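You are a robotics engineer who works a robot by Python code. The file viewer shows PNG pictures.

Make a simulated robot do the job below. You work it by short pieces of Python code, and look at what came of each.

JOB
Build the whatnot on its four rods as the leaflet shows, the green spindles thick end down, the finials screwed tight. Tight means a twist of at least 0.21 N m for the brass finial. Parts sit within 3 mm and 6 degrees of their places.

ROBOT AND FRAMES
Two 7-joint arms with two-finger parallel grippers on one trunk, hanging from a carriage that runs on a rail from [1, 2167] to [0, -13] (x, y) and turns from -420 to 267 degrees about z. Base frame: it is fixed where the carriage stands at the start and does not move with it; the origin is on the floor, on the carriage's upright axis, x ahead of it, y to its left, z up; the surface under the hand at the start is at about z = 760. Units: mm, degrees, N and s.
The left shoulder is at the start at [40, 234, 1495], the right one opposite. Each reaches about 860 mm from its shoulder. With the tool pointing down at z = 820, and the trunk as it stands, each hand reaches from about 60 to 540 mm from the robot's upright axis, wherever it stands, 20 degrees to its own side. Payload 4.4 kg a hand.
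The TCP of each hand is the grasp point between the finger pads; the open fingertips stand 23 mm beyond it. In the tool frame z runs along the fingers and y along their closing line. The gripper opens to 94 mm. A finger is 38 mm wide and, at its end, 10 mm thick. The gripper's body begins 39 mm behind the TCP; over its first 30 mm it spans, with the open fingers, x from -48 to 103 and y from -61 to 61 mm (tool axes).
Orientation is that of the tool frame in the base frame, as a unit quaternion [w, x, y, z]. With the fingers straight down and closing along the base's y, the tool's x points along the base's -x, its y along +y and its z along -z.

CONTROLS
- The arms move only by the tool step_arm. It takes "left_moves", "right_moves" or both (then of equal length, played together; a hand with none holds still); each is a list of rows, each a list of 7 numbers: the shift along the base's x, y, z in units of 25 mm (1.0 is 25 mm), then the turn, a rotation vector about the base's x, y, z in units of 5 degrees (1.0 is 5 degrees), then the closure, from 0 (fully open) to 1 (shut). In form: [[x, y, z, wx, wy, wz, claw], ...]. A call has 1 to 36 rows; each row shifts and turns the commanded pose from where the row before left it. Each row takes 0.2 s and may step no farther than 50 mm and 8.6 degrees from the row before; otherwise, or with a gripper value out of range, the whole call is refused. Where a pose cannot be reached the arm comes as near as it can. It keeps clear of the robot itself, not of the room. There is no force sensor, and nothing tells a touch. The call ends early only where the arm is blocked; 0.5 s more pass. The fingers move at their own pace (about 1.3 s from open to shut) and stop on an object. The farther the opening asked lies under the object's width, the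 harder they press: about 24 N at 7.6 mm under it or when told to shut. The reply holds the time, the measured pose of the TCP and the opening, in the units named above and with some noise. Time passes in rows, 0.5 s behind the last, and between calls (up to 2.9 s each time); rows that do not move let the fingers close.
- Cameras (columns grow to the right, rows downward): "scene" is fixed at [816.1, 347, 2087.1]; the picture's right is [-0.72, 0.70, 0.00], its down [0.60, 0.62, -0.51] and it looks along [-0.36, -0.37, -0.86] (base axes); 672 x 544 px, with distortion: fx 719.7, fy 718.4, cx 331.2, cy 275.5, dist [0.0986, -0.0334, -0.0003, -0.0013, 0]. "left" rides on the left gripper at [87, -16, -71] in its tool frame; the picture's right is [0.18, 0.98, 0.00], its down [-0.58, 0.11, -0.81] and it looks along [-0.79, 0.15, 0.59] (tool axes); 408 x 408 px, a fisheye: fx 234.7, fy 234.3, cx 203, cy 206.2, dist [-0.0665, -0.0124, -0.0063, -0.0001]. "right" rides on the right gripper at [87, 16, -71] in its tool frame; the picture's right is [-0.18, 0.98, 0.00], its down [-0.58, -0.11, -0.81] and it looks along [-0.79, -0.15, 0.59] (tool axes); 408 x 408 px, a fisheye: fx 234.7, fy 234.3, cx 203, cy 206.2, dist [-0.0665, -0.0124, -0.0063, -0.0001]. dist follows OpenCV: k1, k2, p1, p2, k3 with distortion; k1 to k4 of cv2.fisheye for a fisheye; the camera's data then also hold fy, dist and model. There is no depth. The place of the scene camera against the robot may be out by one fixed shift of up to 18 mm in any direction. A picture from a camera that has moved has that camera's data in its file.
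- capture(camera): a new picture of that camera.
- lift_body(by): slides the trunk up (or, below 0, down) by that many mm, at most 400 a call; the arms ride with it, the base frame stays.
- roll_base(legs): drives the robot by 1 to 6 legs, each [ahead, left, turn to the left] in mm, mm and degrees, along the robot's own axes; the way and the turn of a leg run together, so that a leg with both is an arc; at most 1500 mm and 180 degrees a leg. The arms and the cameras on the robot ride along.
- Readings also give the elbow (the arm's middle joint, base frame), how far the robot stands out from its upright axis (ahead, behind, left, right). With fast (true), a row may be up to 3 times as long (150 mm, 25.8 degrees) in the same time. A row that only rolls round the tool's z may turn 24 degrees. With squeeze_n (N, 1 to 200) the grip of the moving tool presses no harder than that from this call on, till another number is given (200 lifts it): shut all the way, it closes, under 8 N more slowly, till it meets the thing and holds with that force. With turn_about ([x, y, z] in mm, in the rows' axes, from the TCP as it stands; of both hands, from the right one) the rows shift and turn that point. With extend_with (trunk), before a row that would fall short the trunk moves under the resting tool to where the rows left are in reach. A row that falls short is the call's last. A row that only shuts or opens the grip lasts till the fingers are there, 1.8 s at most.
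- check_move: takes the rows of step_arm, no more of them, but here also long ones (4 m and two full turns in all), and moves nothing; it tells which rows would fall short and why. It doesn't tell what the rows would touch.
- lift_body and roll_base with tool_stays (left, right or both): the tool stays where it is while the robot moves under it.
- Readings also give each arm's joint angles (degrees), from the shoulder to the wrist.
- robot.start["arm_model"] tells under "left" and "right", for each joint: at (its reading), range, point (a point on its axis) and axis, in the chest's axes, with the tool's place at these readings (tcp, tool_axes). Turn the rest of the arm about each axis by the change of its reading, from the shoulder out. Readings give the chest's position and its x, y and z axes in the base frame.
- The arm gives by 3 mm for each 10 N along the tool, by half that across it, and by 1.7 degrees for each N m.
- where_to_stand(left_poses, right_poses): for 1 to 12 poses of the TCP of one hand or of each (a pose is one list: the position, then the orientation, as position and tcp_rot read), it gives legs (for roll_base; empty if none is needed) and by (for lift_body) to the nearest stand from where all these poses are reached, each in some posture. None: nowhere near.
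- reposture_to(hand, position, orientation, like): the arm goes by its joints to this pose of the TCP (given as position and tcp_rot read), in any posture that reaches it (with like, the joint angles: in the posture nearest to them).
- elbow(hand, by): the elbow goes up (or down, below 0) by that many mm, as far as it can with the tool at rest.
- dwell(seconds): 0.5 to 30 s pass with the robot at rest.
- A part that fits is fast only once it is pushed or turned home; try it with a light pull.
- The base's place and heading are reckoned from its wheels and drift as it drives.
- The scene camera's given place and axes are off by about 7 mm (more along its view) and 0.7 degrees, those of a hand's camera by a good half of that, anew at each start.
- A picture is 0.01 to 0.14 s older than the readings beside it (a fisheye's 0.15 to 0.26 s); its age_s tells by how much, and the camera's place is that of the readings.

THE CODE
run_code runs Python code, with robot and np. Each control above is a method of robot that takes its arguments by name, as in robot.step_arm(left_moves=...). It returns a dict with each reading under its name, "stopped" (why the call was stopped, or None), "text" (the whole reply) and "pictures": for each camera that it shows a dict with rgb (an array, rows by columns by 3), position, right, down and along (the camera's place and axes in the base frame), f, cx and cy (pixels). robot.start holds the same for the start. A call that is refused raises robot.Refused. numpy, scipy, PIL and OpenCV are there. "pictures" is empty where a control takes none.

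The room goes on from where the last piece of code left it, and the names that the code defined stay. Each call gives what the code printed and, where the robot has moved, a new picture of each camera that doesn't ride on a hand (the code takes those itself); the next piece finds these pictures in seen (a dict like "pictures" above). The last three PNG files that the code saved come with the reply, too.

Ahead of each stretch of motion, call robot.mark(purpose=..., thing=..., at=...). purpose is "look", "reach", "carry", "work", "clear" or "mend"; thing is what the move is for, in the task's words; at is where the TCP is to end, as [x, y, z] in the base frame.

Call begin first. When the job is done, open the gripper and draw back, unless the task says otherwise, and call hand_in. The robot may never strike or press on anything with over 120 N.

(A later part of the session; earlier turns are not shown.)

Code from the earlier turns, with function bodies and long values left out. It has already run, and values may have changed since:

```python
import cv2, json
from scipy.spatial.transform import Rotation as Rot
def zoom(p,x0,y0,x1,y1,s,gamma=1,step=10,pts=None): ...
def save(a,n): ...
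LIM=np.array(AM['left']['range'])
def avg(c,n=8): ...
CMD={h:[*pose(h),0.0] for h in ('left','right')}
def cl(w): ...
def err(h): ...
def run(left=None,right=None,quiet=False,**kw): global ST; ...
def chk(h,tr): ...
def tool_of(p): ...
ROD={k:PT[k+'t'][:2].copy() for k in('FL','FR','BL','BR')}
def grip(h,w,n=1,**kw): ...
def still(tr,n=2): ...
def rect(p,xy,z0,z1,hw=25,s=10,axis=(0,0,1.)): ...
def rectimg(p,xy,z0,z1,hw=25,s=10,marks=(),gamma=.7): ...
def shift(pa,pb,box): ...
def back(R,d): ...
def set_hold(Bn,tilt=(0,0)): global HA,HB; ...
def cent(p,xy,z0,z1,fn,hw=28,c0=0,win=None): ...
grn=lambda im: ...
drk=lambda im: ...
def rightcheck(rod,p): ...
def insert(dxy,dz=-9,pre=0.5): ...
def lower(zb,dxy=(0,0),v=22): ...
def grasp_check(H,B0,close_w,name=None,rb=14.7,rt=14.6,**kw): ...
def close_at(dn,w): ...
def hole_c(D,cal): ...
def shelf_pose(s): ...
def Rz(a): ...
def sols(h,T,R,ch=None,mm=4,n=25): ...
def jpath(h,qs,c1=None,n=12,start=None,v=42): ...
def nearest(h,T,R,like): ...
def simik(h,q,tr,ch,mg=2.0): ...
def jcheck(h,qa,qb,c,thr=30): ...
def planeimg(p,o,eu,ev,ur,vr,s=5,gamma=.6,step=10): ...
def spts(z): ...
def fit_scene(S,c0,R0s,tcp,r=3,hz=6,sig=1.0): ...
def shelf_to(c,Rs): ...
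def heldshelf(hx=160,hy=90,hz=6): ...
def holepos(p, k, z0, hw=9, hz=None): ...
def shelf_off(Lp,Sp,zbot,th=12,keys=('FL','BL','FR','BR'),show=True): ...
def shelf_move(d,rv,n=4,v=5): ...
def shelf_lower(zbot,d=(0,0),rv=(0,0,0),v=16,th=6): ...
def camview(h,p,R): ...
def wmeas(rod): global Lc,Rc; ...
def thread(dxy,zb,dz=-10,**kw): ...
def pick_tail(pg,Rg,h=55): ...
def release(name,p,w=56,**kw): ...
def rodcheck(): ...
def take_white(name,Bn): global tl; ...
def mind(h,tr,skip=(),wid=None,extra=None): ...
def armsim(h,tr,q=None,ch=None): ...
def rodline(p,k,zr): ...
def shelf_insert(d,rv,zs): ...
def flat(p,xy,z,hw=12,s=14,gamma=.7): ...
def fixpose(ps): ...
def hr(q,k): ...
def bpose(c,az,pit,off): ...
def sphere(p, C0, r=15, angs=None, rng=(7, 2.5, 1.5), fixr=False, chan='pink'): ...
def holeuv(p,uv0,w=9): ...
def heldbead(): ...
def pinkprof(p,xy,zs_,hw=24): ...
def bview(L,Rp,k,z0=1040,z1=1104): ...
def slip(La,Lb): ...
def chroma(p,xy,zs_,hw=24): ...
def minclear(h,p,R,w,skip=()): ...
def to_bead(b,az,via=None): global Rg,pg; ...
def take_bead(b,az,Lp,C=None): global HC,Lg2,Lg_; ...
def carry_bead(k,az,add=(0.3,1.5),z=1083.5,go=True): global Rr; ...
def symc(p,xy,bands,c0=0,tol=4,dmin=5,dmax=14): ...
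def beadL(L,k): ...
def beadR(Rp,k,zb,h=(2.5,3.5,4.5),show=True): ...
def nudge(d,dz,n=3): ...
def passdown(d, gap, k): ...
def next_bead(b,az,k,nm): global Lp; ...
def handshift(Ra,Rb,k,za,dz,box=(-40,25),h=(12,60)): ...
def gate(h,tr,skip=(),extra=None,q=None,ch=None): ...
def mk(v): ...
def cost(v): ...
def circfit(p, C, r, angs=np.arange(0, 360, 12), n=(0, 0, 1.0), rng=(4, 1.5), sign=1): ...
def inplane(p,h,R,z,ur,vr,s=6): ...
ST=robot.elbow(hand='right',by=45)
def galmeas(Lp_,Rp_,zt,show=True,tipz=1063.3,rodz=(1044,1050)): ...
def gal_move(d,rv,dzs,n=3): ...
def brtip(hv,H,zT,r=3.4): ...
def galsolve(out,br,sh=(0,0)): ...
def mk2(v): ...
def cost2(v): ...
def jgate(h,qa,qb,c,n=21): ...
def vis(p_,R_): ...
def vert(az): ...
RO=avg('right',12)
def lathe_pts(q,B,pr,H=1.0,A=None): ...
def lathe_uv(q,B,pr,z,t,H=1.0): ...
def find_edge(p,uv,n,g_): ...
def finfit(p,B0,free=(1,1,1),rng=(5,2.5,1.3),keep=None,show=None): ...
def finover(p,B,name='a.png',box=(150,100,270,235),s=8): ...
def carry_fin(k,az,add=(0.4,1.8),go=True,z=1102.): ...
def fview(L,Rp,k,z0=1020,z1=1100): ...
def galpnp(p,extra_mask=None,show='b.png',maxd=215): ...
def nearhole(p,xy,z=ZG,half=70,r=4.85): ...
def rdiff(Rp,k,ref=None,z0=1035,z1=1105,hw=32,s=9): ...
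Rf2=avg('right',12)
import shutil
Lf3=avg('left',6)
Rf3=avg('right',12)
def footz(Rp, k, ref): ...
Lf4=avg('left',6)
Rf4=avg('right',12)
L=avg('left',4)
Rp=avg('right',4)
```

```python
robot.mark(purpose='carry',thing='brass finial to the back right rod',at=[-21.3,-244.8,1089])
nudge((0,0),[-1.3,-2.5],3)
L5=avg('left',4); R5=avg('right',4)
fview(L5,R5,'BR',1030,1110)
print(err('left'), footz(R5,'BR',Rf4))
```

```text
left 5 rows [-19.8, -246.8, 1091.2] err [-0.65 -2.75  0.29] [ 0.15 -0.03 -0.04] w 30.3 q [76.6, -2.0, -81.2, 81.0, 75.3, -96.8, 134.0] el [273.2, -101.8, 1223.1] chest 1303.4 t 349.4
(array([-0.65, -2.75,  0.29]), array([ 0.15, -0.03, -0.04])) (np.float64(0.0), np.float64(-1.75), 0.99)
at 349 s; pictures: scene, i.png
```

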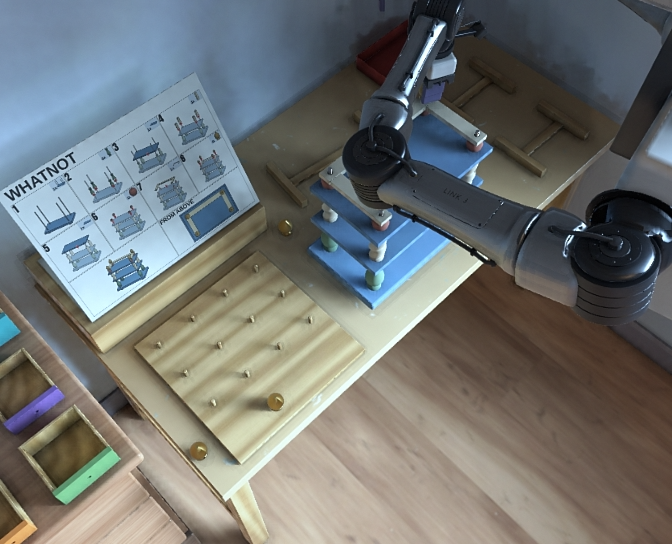

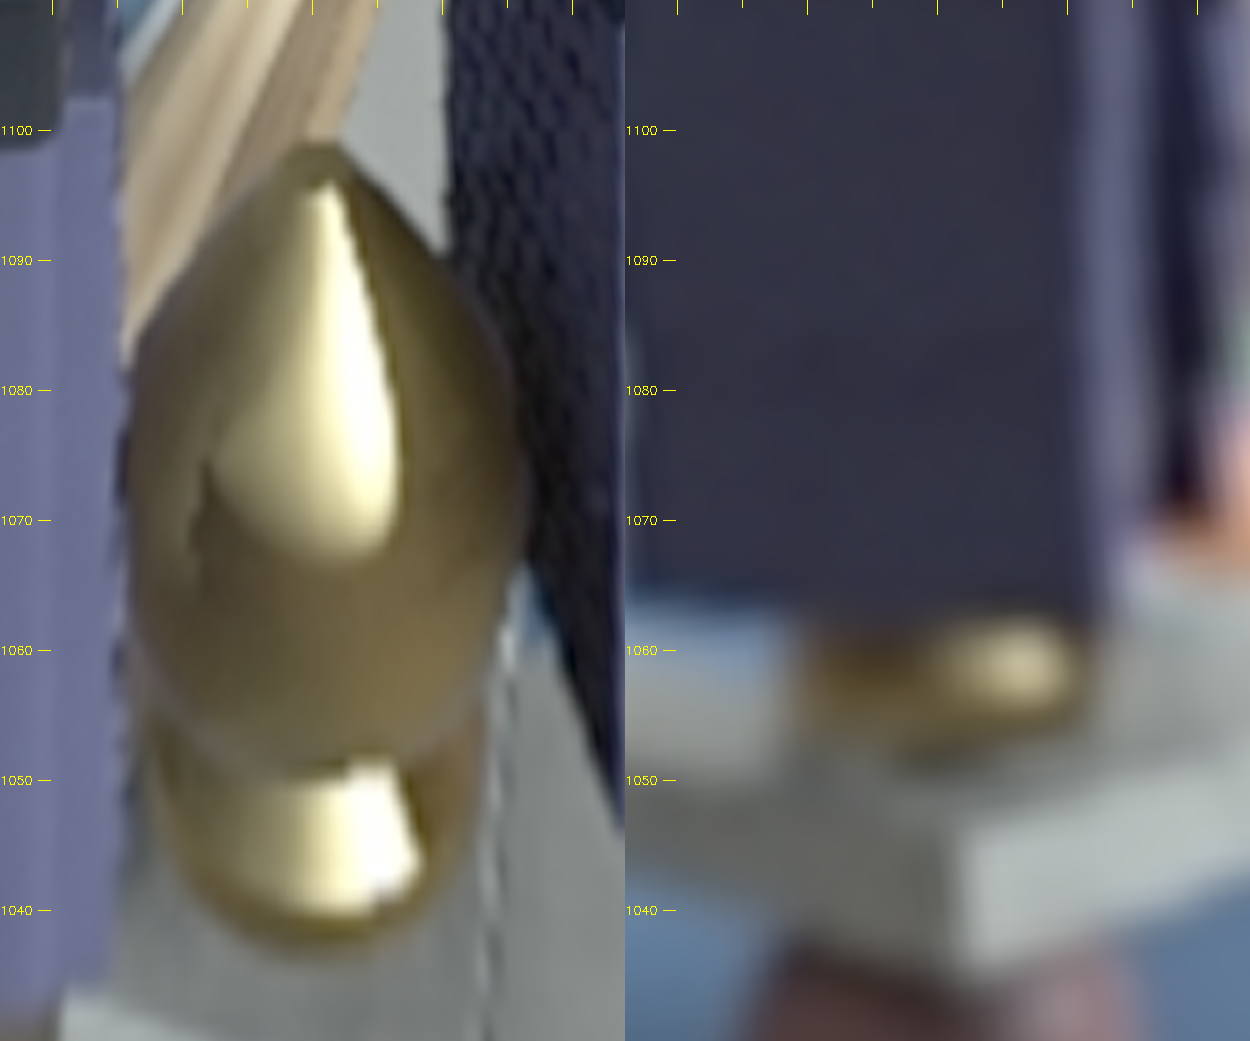

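```python
print(LIM)
def rolltr(h,deg,step=22,start=None,c=None):
    p,R,c0=start or CMD[h]; c=c0 if c is None else c
    n=int(np.ceil(abs(deg)/step))+1; vel=np.ones(n)
    if n>2: vel[0]=vel[-1]=.5
    a=np.cumsum(vel)/vel.sum()*deg
    return [(p.copy(),Rot.from_euler('z',x,degrees=True).as_matrix()@R,c) for x in a]
p,R,c=CMD['left']
tr=[(p+[0,0,-1.2],R,c)]; tr+=rolltr('left',-285,start=tr[0])
print(gate('left',tr,skip=('BR',)))
chk('left',tr)
print(ST['text'])
```

```text
[[ -66.  170.]
 [ -23.  147.]
 [-147.  147.]
 [   2.  144.]
 [-164.  164.]
 [-115.  115.]
 [-172.  172.]]
{'n': 15, 'hand': (13, 'galR', 'fing'), 'arm': (91, 'FL', 'elb'), 'mg': [84, 21, 54, 62, 78, 18, 23], 'short': False, 'q': [85.6, -1.4, -93.0, 81.8, 86.0, -86.5, -148.6], 'el': [277.0, -112.0, 1273.0]}
check: every row is in reach
time_s: 349.4
left_position: [-19.8, -246.8, 1091.2]
left_tcp_rot: [0.0, 0.216, 0.976, 0.001]
left_gripper_width: 30.3
left_joint angles: [76.6, -2.0, -81.2, 81.0, 75.3, -96.8, 134.0]
left_elbow: [273.2, -101.8, 1223.1]
right_position: [-148.8, -426.0, 1111.2]
right_tcp_rot: [0.221, -0.397, 0.886, 0.096]
right_gripper_width: 90.1
right_joint angles: [76.7, 34.8, -69.7, 55.6, 101.0, -101.6, -104.0]
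right_elbow: [-343.1, -187.4, 1239.3]
left joints allow a turn about the tool's z of: [300.0, -40.0]
trunk travel left (down, up): [-442.0, 328.0]
robot x, y, heading: [3.6, 251.9, -77.9]
stands out: [734.0, 94.0, 294.0, 498.0]
chest position: [0.8, 250.9, 1303.4]
chest axes: [[0.2094, -0.9778, 0.0], [0.9778, 0.2094, 0.0004], [-0.0004, -0.0001, 1.0]]
at 349 s; pictures: scene
```

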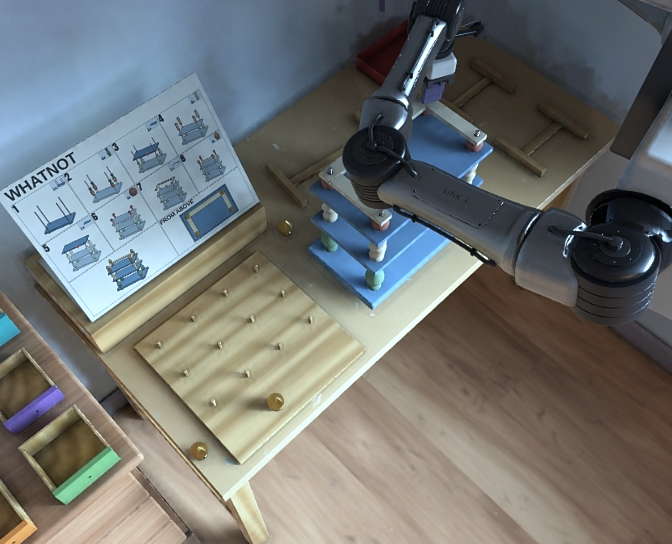

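```python
robot.mark(purpose='work',thing='screw the brass finial onto the back right rod',at=[-21.3,-244.8,1088.7])
r=run(left=still(tr,2))
print(r['text'])
L6=avg('left',4); R6=avg('right',4)
fview(L6,R6,'BR',1030,1110)
save(np.hstack([cv2.resize(np.asarray(L6['rgb']).astype(np.float32),None,fx=2,fy=2),cv2.resize(np.asarray(R6['rgb']).astype(np.float32),None,fx=2,fy=2)]),'a.png')
print(err('left'), footz(R6,'BR',Rf4))
```

```text
left 17 rows [-19.9, -247.9, 1090.0] err [-0.22 -3.55  0.1 ] [-0.11  0.19  0.  ] w 30.3 q [85.6, -1.4, -92.9, 81.2, 86.0, -86.4, -149.2] el [273.7, -109.5, 1274.6] chest 1303.0 t 352.9
time_s: 352.9
left_position: [-19.9, -247.9, 1090.0]
left_tcp_rot: [-0.001, -0.424, 0.906, 0.0]
left_gripper_width: 30.3
left_joint angles: [85.6, -1.4, -92.9, 81.2, 86.0, -86.4, -149.2]
left_elbow: [273.7, -109.5, 1274.6]
right_position: [-149.0, -426.5, 1111.7]
right_tcp_rot: [0.221, -0.397, 0.886, 0.096]
right_gripper_width: 90.1
right_joint angles: [76.8, 34.8, -69.7, 55.6, 101.1, -101.6, -104.0]
right_elbow: [-343.1, -187.4, 1239.3]
left joints allow a turn about the tool's z of: [20.0, -320.0]
trunk travel left (down, up): [-442.0, 328.0]
robot x, y, heading: [3.6, 251.9, -77.9]
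stands out: [734.0, 94.0, 293.0, 498.0]
chest position: [0.6, 250.5, 1303.0]
chest axes: [[0.2094, -0.9778, 0.0003], [0.9778, 0.2094, 0.0002], [-0.0002, 0.0003, 1.0]]
(array([-0.22, -3.55,  0.1 ]), array([-0.11,  0.19,  0.  ])) (np.float64(-1.25), np.float64(-3.0), 0.8)
at 353 s; pictures: scene, i.png, a.png
```

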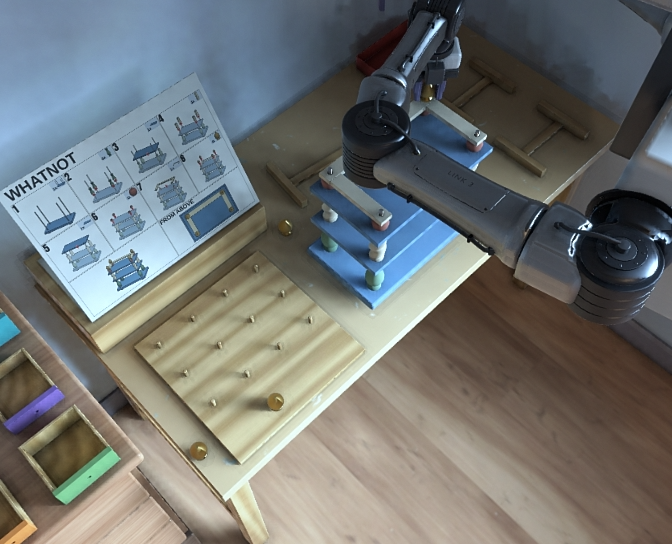

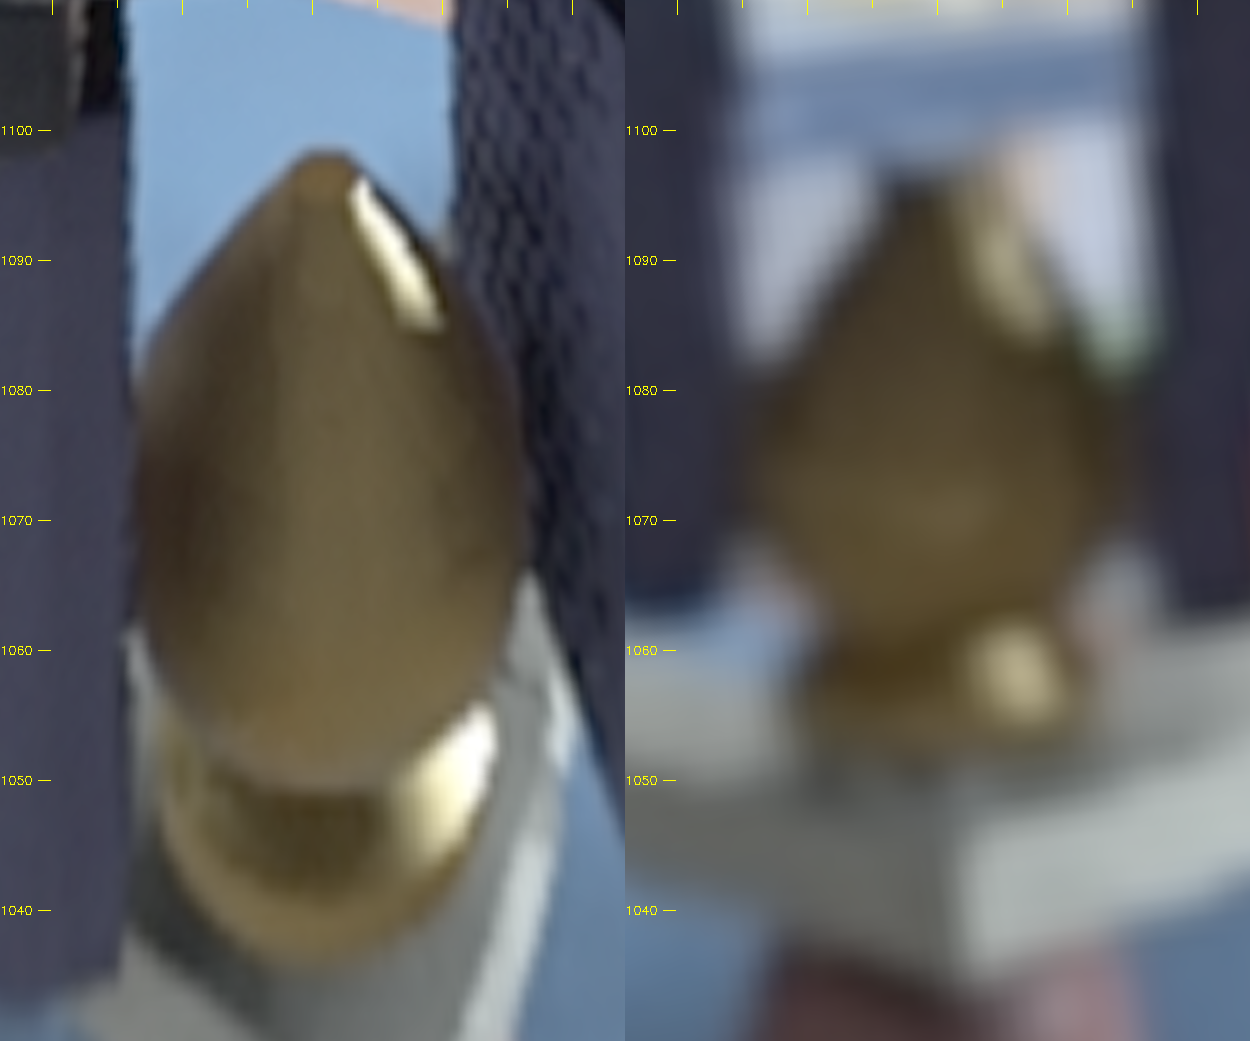

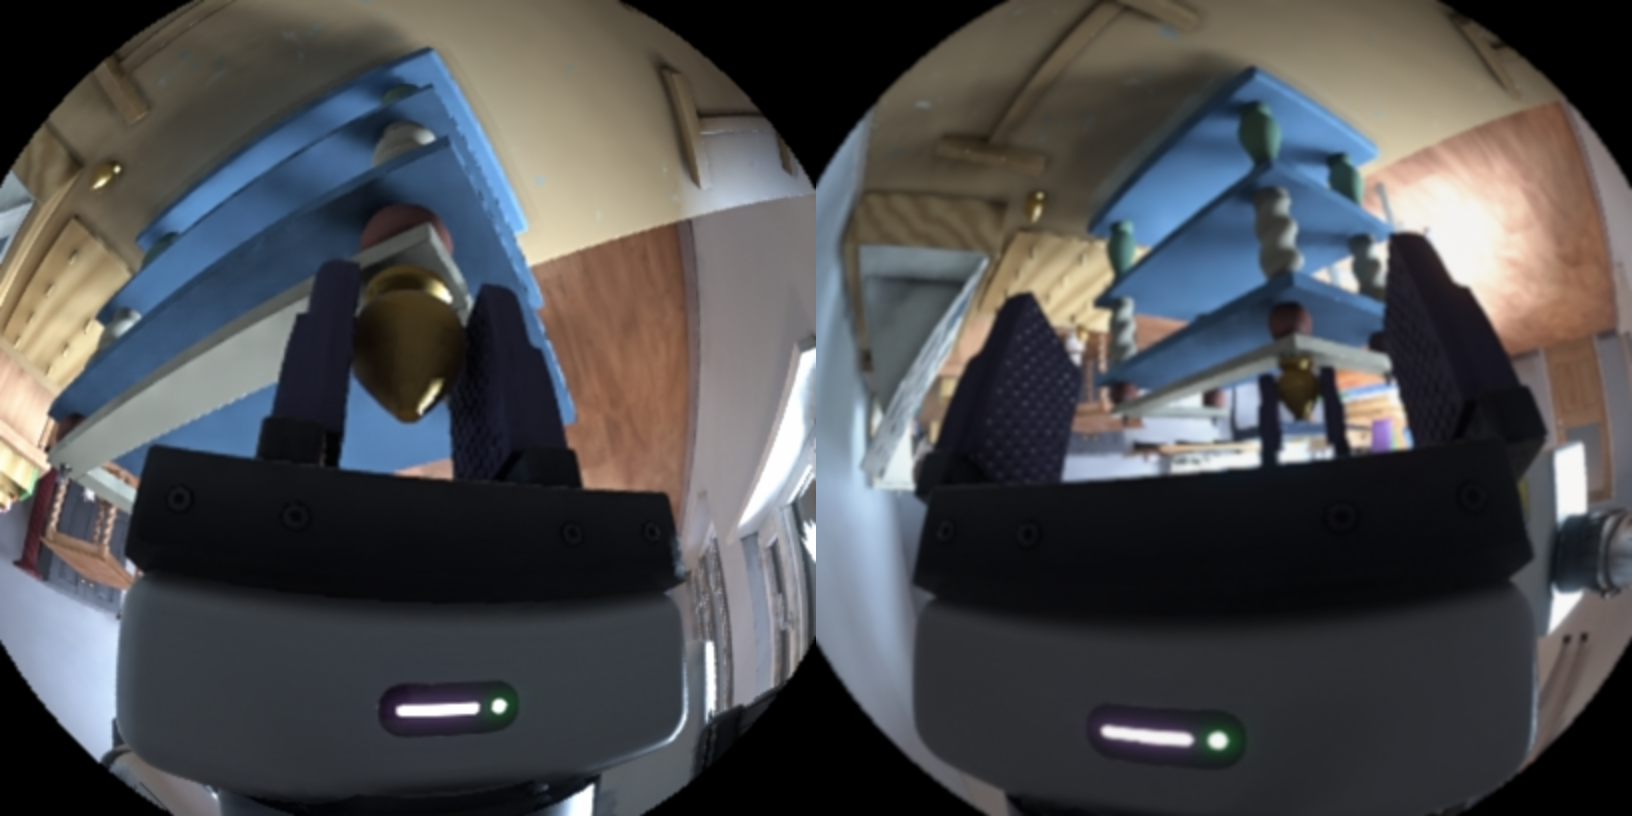

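```python
def perr(h,n=10):
    p=avg(h,n); t,R=tool_of(p); U,_,Vt=np.linalg.svd(R); R=U@Vt
    return (t-CMD[h][0]).round(2),np.degrees(Rot.from_matrix(R@CMD[h][1].T).as_rotvec()).round(3),t.round(2)
print(perr('left'))
def stroke_tr(h,back=300,fwd=300,dz=-1.0,wo=41,dxy=(0,0)):
    p,R,c=CMD[h]; tr=[(p,R,cl(wo))]
    tr+=rolltr(h,back,start=tr[-1],step=23)
    p1=p+[*dxy,0]; R1_=tr[-1][1]
    if np.any(dxy): tr+=[(p1,R1_,cl(wo))]
    tr+=[(p1,R1_,cl(10))]
    if dz: tr+=[(p1+[0,0,dz],R1_,cl(10))]
    tr+=rolltr(h,-fwd,start=tr[-1],step=23)
    return tr
tr=stroke_tr('left'); print(gate('left',tr,skip=('BR',))); chk('left',tr)
r=run(left=still(tr,2))
print(perr('left'))
L7=avg('left',4); R7=avg('right',4)
save(np.hstack([rectimg(x,ROD['BR'],1030,1110,hw=24,s=12,gamma=.7) for x in fixpose([R6,R7])]),'i.png')
```

```text
(array([-0.22, -3.54,  0.11]), array([-0.11,  0.19,  0.  ]), array([ -21.49, -248.35, 1088.81]))
{'n': 33, 'hand': (12, 'galR', 'fing'), 'arm': (93, 'FL', 'elb'), 'mg': [84, 21, 53, 62, 78, 19, 22], 'short': False, 'q': [85.9, -1.4, -93.6, 81.9, 86.5, -86.0, -148.5], 'el': [277.0, -112.0, 1275.0]}
check: every row is in reach
left 35 rows [-20.2, -248.5, 1086.9] err [-0.4  -4.76  0.29] [-0.22 -0.12  0.27] w 30.2 q [85.2, -1.6, -93.3, 80.8, 85.6, -86.1, -149.1] el [273.6, -110.2, 1274.1] chest 1306.5 t 361.3
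(array([-0.4 , -4.77,  0.3 ]), array([-0.22, -0.12,  0.27]), array([ -21.67, -249.57, 1088.  ]))
at 361 s; pictures: scene, i.png
```

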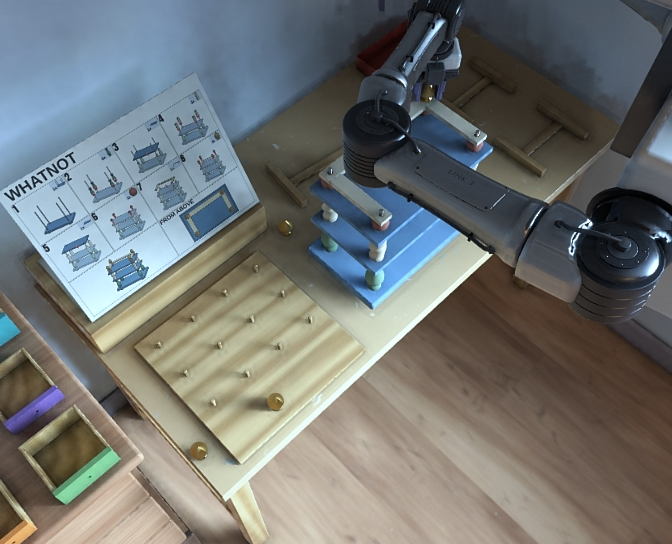

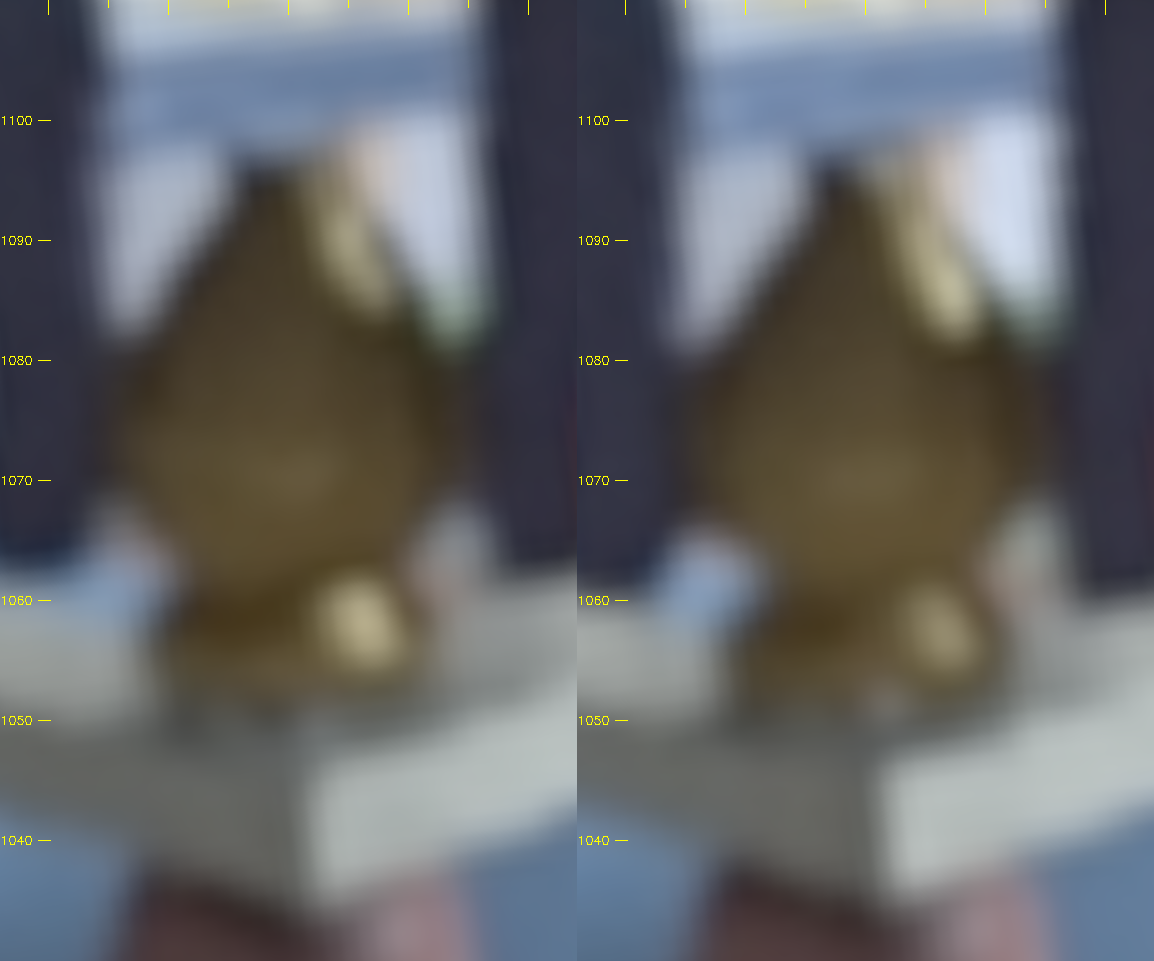

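```python
save(np.hstack([zoom(x,160,100,255,225,7,.6) for x in (L6,L7)]),'a.png')
print(r['text'])
for i in range(3):
    x=robot.capture(camera='left'); print(x.get('left_tcp_rot'),x.get('left_position'),x.get('time_s'),x['pictures']['left']['position'])
def fshift(Ra,Rb,k,zr,ur=(-14,14)):
    A,B=fixpose([Ra,Rb]); ims=[rect(x,ROD[k],zr[0],zr[1],hw=30,s=4)[0].mean(2)[:,int((ur[0]+30)*4):int((ur[1]+30)*4)].copy() for x in (A,B)]
    w=np.eye(2,3,dtype=np.float32); cc,w=cv2.findTransformECC(ims[0]/ims[0].mean(),ims[1]/ims[1].mean(),w,cv2.MOTION_TRANSLATION,(3,200,1e-6),None,5)
    return round(w[0,2]/4,2),round(-w[1,2]/4,2),round(cc,3)
print('finial',fshift(R6,R7,'BR',(1056,1096)),'gallery',fshift(R6,R7,'BR',(1020,1049),(-25,25)))
print('R5->R6 gallery',fshift(R5,R6,'BR',(1020,1049),(-25,25)),'RO->R7',fshift(RO,R7,'BR',(1020,1049),(-25,25)))
```

```text
time_s: 361.3
left_position: [-20.2, -248.5, 1086.9]
left_tcp_rot: [0.0, -0.424, 0.905, -0.002]
left_gripper_width: 30.2
left_joint angles: [85.2, -1.6, -93.3, 80.8, 85.6, -86.1, -149.1]
left_elbow: [273.6, -110.2, 1274.1]
right_position: [-148.7, -426.4, 1111.4]
right_tcp_rot: [0.221, -0.397, 0.886, 0.096]
right_gripper_width: 90.1
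right_joint angles: [76.5, 34.7, -69.8, 55.6, 101.0, -101.4, -104.1]
right_elbow: [-341.2, -185.9, 1239.7]
left joints allow a turn about the tool's z of: [20.0, -320.0]
trunk travel left (down, up): [-442.0, 328.0]
robot x, y, heading: [3.6, 251.9, -77.9]
stands out: [734.0, 94.0, 293.0, 498.0]
chest position: [-0.0, 252.4, 1306.5]
chest axes: [[0.2094, -0.9778, 0.0004], [0.9778, 0.2094, 0.0002], [-0.0003, 0.0004, 1.0]]
None None None [ -64.7 -326.4 1159.4]
None None None [ -64.7 -326.4 1159.4]
None None None [ -64.7 -326.4 1159.4]
finial (np.float32(0.0), np.float32(-0.85), 0.975) gallery (np.float32(-0.0), np.float32(0.24), 0.997)
R5->R6 gallery (np.float32(0.33), np.float32(-0.55), 0.995) RO->R7 (np.float32(0.8), np.float32(-0.92), 0.971)
at 361 s; pictures: a.png
```

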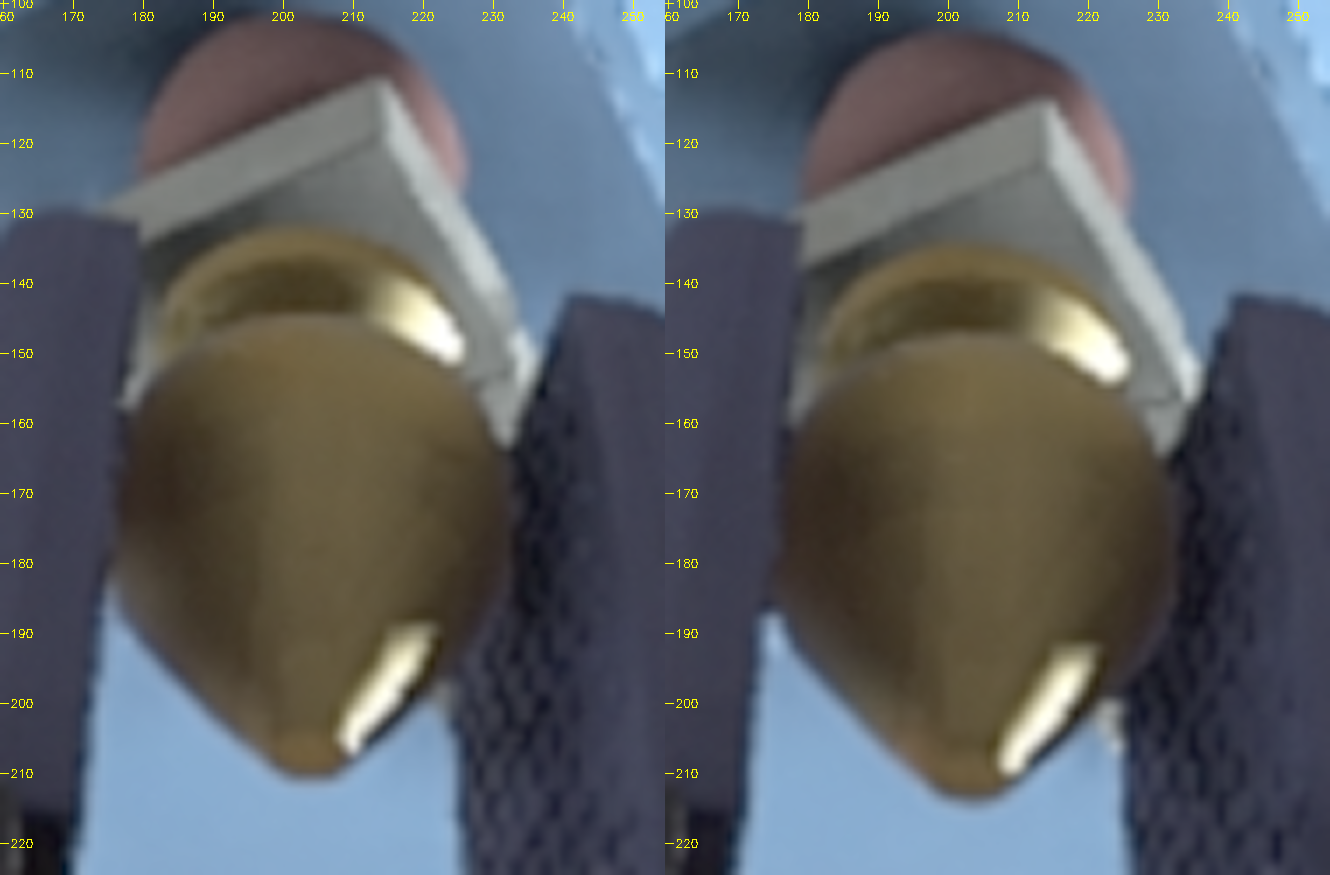

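```python
def lag(h='left',n=3):
    o=[]
    for i in range(n):
        x=robot.dwell(seconds=0.5); e=err(h); o.append(np.r_[e[0],e[1],x[h+'_joint angles'][6],x[h+'_gripper_width']])
    o=np.array(o); print(o.round(2)); return o.mean(0)
lag(n=3)
```

```text
[[  -0.47   -4.68    0.39   -0.23   -0.14    0.27 -149.1    30.2 ]
 [  -0.46   -4.69    0.38   -0.24   -0.15    0.27 -149.1    30.2 ]
 [  -0.46   -4.69    0.39   -0.24   -0.15    0.27 -149.1    30.2 ]]
at 363 s; pictures: scene
```

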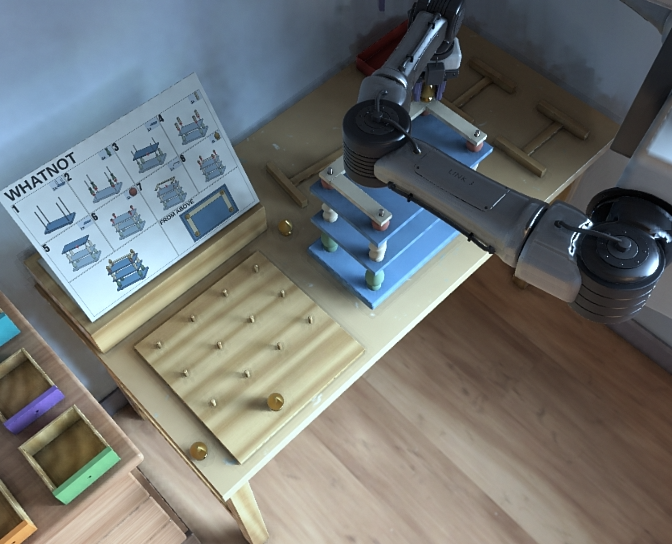

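```python
grip('left',41); print('open',err('left'))
p,R,c=CMD['left']; tr=rolltr('left',300,step=23); tr+=[(p,tr[-1][1],cl(10))]
run(left=tr); print('closed',err('left'))
Rs=[]
for i in range(3):
    p,R,c=CMD['left']; tr=([(p+[0,0,-0.8],R,c)] if i==0 else []); tr+=rolltr('left',-100,start=tr[-1] if tr else None,step=23)
    run(left=tr); e=err('left'); print(i,e); Rs.append(avg('right',4))
    if e[1][2]>0.6: break
R8=Rs[-1]; L8=avg('left',4)
save(np.hstack([rectimg(x,ROD['BR'],1030,1110,hw=24,s=9,gamma=.7) for x in fixpose([R7]+Rs)]),'i.png')
print('finial',fshift(R7,R8,'BR',(1056,1096)),'gallery',fshift(R7,R8,'BR',(1020,1049),(-25,25)))
```

```text
left 1 rows [-21.5, -247.3, 1086.4] err [-2.13 -3.03 -1.06] [-0.21 -0.15  0.16] w 40.5 q [85.2, -1.7, -93.4, 80.9, 85.5, -86.0, -149.0] el [272.7, -110.7, 1274.2] chest 1306.4 t 363.7
open (array([-2.13, -3.03, -1.06]), array([-0.21, -0.15,  0.16]))
left 16 rows [-20.6, -248.1, 1087.5] err [-0.83 -3.78 -0.54] [-0.2   0.09  0.24] w 30.6 q [76.0, -2.0, -81.5, 81.1, 74.5, -96.3, 149.4] el [270.6, -102.1, 1219.5] chest 1306.5 t 367.7
closed (array([-0.83, -3.78, -0.54]), array([-0.2 ,  0.09,  0.24]))
left 7 rows [-19.6, -246.9, 1087.7] err [ 0.62 -1.59  0.68] [0.23 0.12 0.56] w 30.6 q [79.7, -1.3, -86.4, 81.1, 79.5, -92.0, 50.4] el [276.2, -108.0, 1242.2] chest 1307.9 t 369.5
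0 (array([ 0.62, -1.59,  0.68]), array([0.23, 0.12, 0.56]))
left 6 rows [-18.9, -248.8, 1086.7] err [ 2.01 -4.53 -0.  ] [ 0.09 -0.31  0.8 ] w 30.6 q [83.5, -1.4, -90.7, 80.8, 83.7, -88.6, -49.0] el [274.6, -108.0, 1262.5] chest 1304.5 t 371.1
1 (array([ 2.01, -4.53, -0.  ]), array([ 0.09, -0.31,  0.8 ]))
finial (np.float32(-0.57), np.float32(-0.03), 0.331) gallery (np.float32(0.25), np.float32(-0.37), 0.995)
at 371 s; pictures: scene, i.png
```

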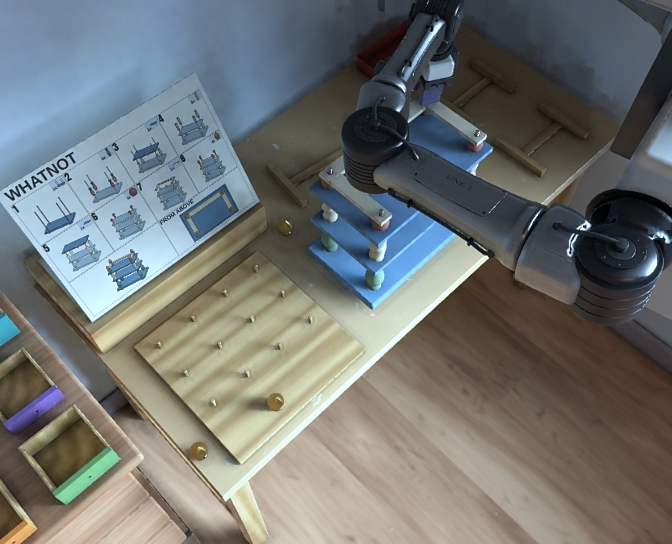

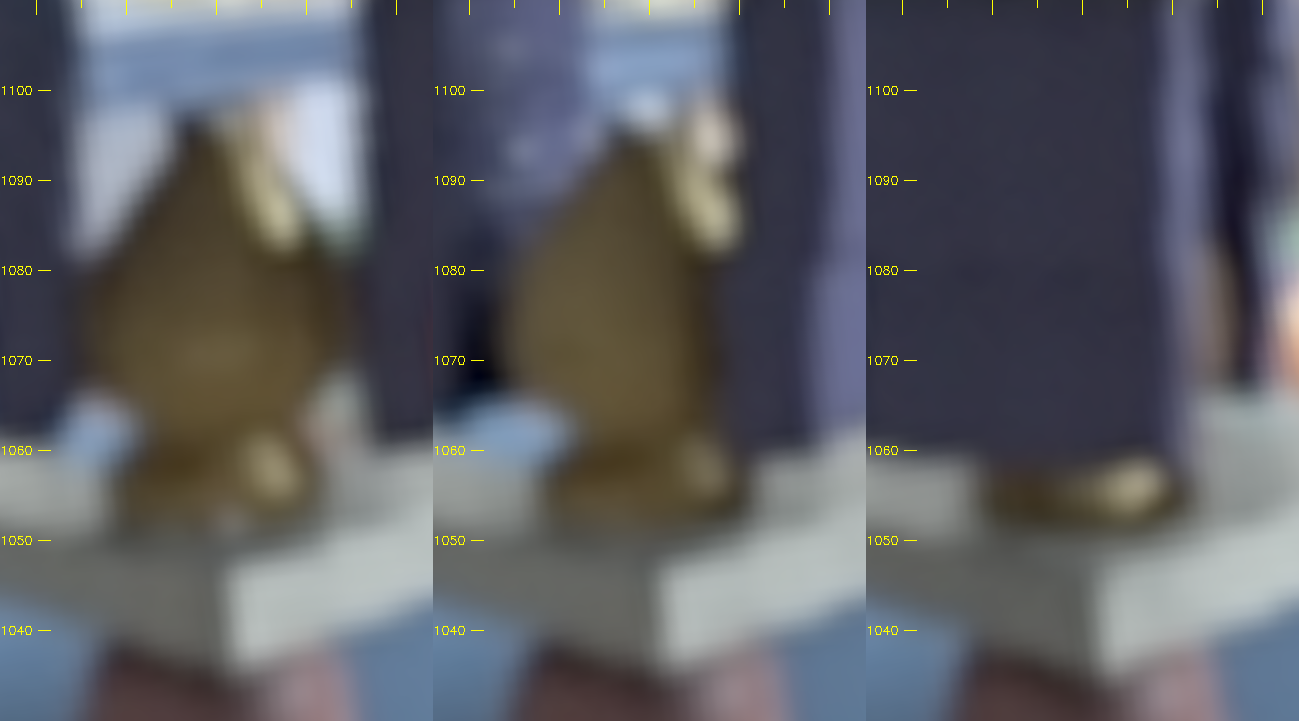

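```python
lag(n=2)
L8=avg('left',4); R8=avg('right',4)
save(np.hstack([zoom(x,160,100,255,225,7,.6) for x in (L5,L8)]),'a.png')
save(np.hstack([rectimg(x,ROD['BR'],1030,1080,hw=24,s=9,gamma=.7) for x in fixpose([Rf4,R5,R8])]),'i.png')
```

```text
[[  1.23  -3.6    1.07   0.06  -0.38   0.35 -49.4   30.6 ]
 [  1.15  -3.57   1.16   0.06  -0.39   0.33 -49.4   30.6 ]]
at 372 s; pictures: scene, a.png, i.png
```

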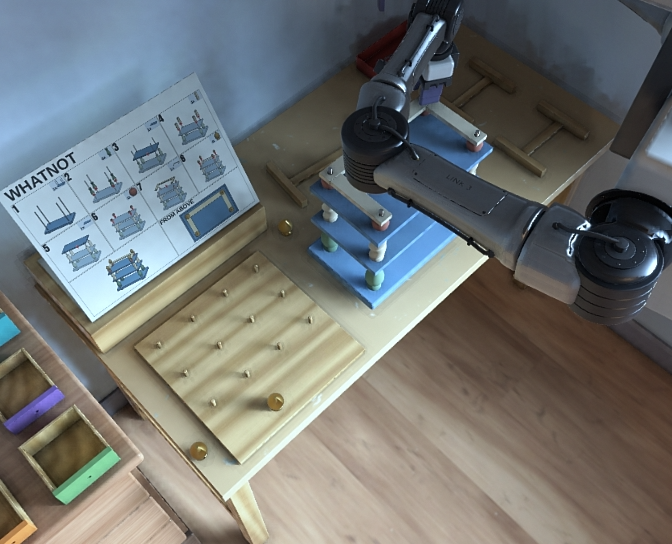

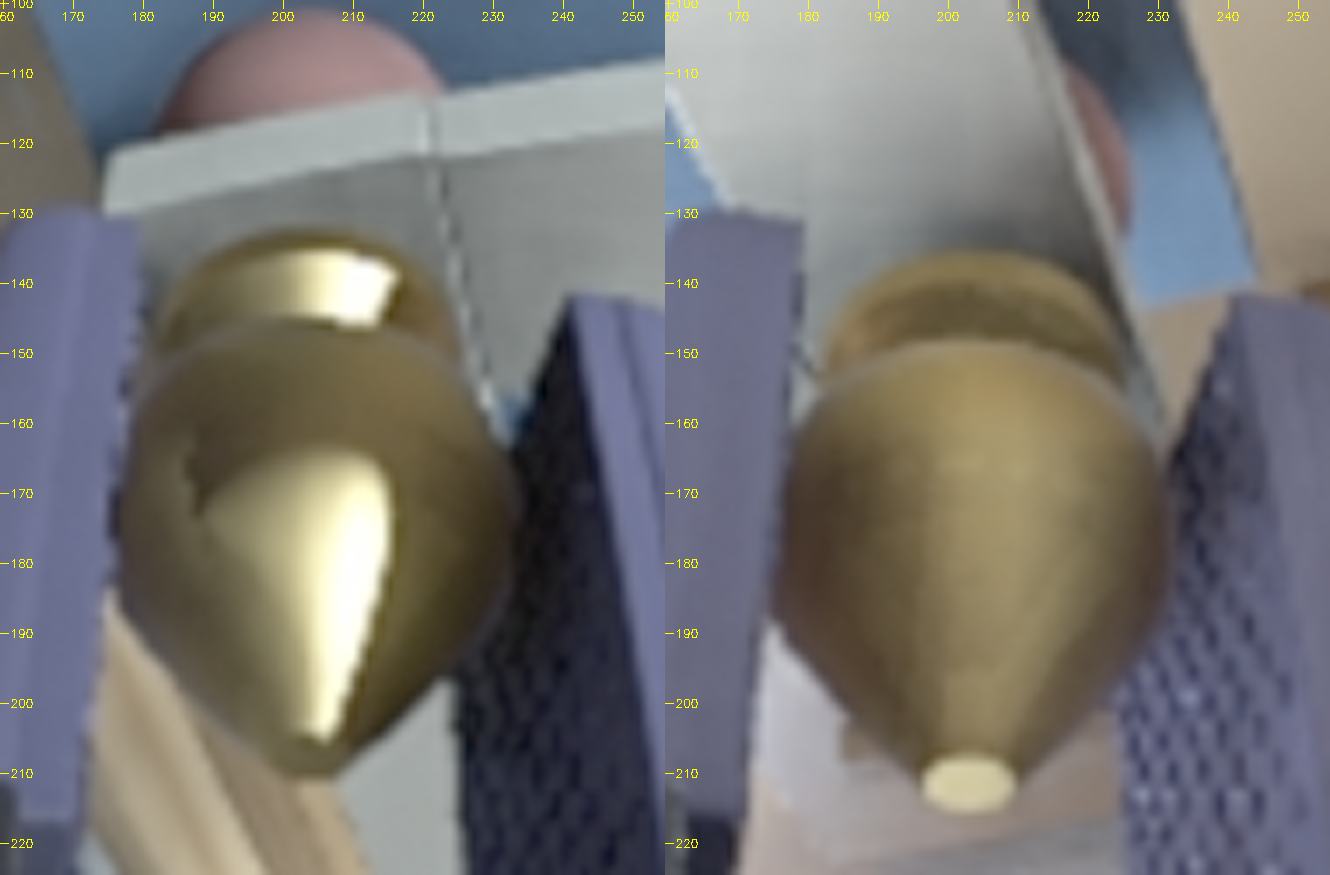

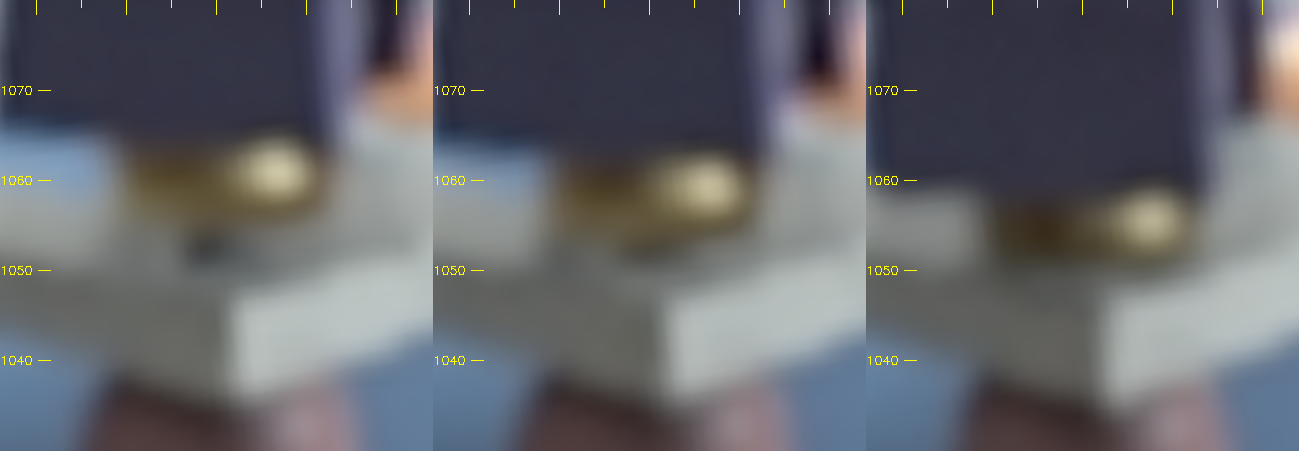

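```python
p,R,c=CMD['left']; tr=[(p+[1.3,-0.3,0],R,c)]; tr+=rolltr('left',-100,start=tr[-1],step=23)
run(left=still(tr,3))
L9=avg('left',4); R9=avg('right',4)
save(np.hstack([zoom(x,160,100,255,225,7,.6) for x in (L7,L9)]),'a.png')
save(np.hstack([rectimg(x,ROD['BR'],1030,1110,hw=24,s=9,gamma=.7) for x in fixpose([R6,R7,R9])]),'i.png')
print('finial',fshift(R7,R9,'BR',(1056,1096)),'gallery',fshift(R7,R9,'BR',(1020,1047),(-25,25)))
```

```text
left 10 rows [-21.8, -249.2, 1087.3] err [-2.04 -3.11 -1.48] [-0.15 -0.04  0.37] w 30.6 q [84.7, -1.6, -92.9, 80.8, 85.1, -86.5, -149.1] el [276.4, -109.5, 1270.8] chest 1306.4 t 374.1
finial (np.float32(-0.16), np.float32(-1.48), 0.98) gallery (np.float32(-0.23), np.float32(-0.06), 0.998)
at 374 s; pictures: scene, a.png, i.png
```

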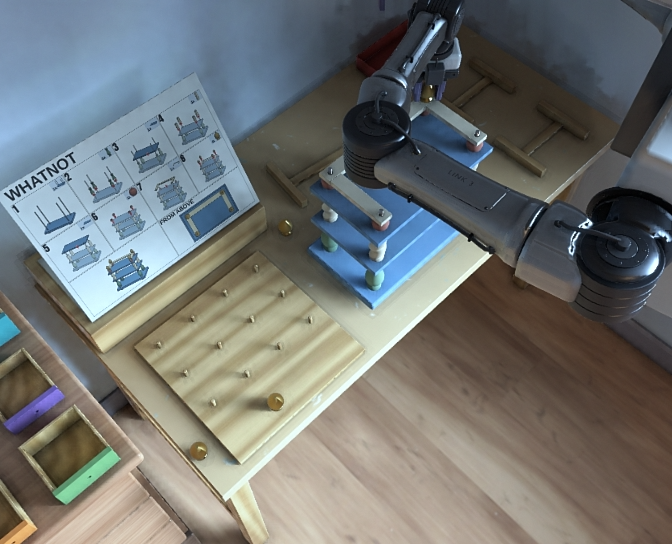

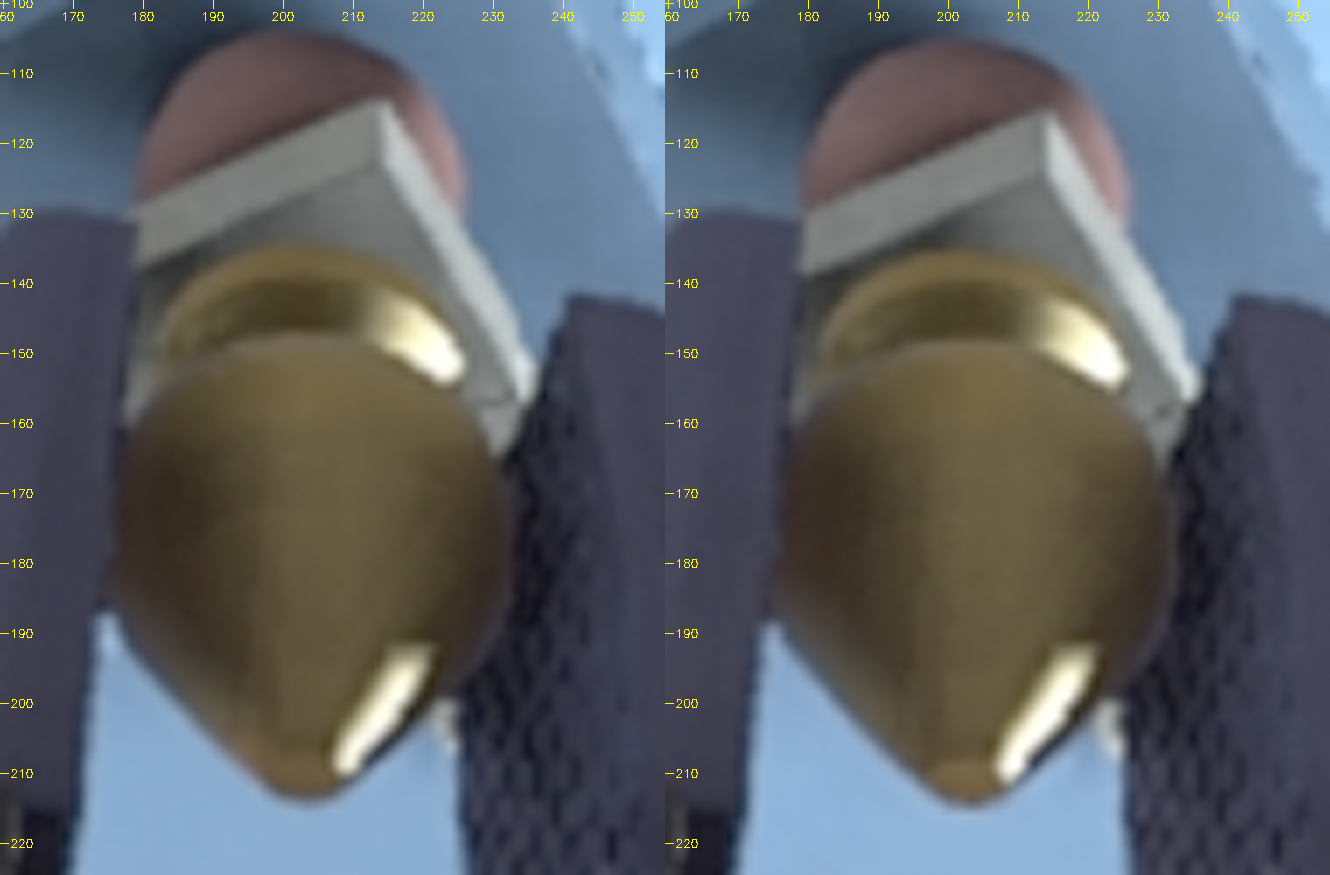

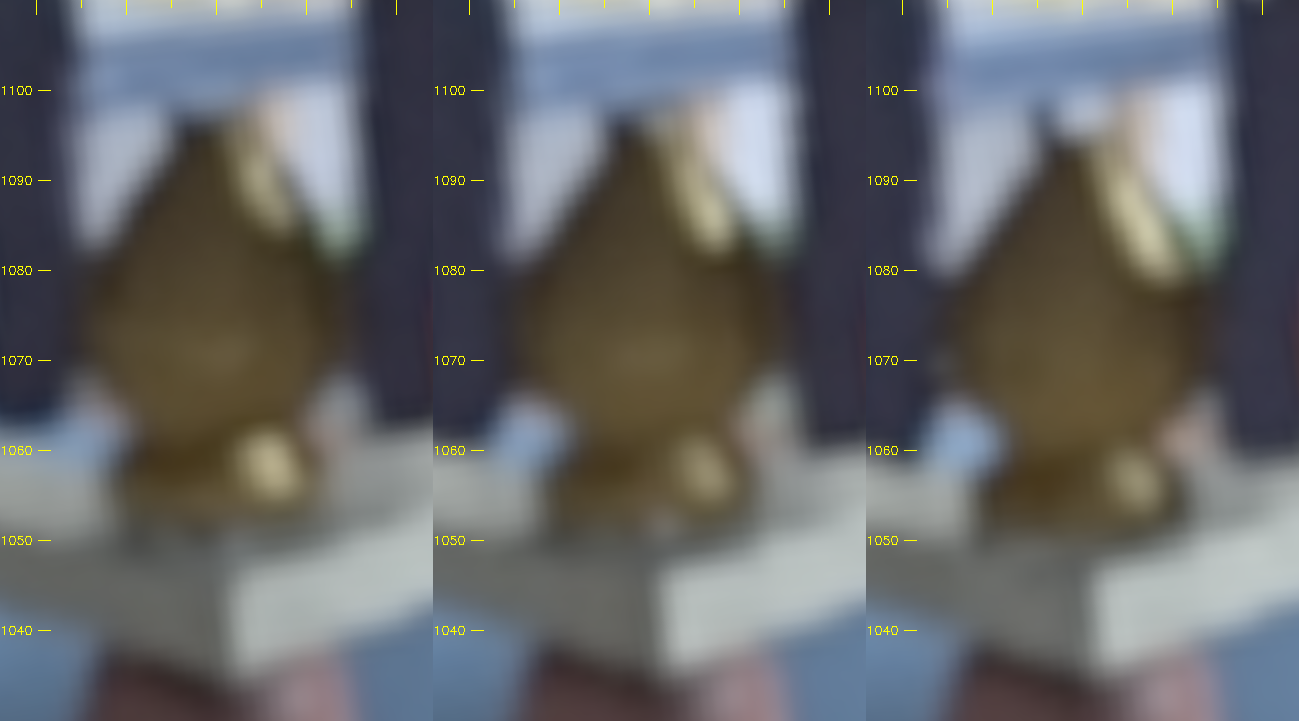

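```python
p,R,c=CMD['left']; tr=[(p,R,cl(41))]; tr+=rolltr('left',300,start=tr[0],step=23); tr+=[(p,tr[-1][1],cl(10))]
run(left=tr); print('closed',err('left'))
Rs=[]
for i in range(2):
    p,R,c=CMD['left']; tr=([(p+[0,0,-0.6],R,c)] if i==0 else []); tr+=rolltr('left',-150,start=tr[-1] if tr else None,step=23)
    run(left=still(tr,2)); e=err('left'); print(i,e); Rs.append(avg('right',4))
    if e[1][2]>0.7: break
R10=Rs[-1]; L10=avg('left',4)
save(np.hstack([rectimg(x,ROD['BR'],1030,1110,hw=24,s=9,gamma=.7) for x in fixpose([R9]+Rs)]),'i.png')
save(np.hstack([zoom(x,160,100,255,225,7,.6) for x in (L9,L10)]),'a.png')
print('finial',fshift(R9,R10,'BR',(1056,1096)),'gallery',fshift(R9,R10,'BR',(1020,1047),(-25,25)))
```

```text
left 17 rows [-19.1, -247.5, 1086.0] err [-0.56 -2.59 -0.01] [ 0.12 -0.05  0.3 ] w 30.6 q [76.2, -1.8, -81.9, 80.8, 75.0, -96.1, 149.0] el [269.7, -103.3, 1221.8] chest 1306.7 t 379.1
closed (array([-0.56, -2.59, -0.01]), array([ 0.12, -0.05,  0.3 ]))
left 11 rows [-19.3, -247.9, 1084.6] err [-0.93 -2.8   0.18] [-0.16 -0.04  0.18] w 30.6 q [82.7, -1.4, -89.9, 81.0, 82.6, -89.1, 0.5] el [273.6, -111.3, 1255.4] chest 1303.3 t 381.4
0 (array([-0.93, -2.8 ,  0.18]), array([-0.16, -0.04,  0.18]))
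left 10 rows [-19.6, -247.8, 1085.3] err [ 0.86 -2.97 -0.67] [0.11 0.15 0.13] w 30.6 q [85.2, -1.4, -93.5, 80.8, 86.0, -85.9, -149.4] el [275.0, -110.6, 1273.1] chest 1304.9 t 383.5
1 (array([ 0.86, -2.97, -0.67]), array([0.11, 0.15, 0.13]))
finial (np.float32(0.61), np.float32(-0.2), 0.94) gallery (np.float32(-0.09), np.float32(0.08), 0.991)
at 384 s; pictures: scene, i.png, a.png
```

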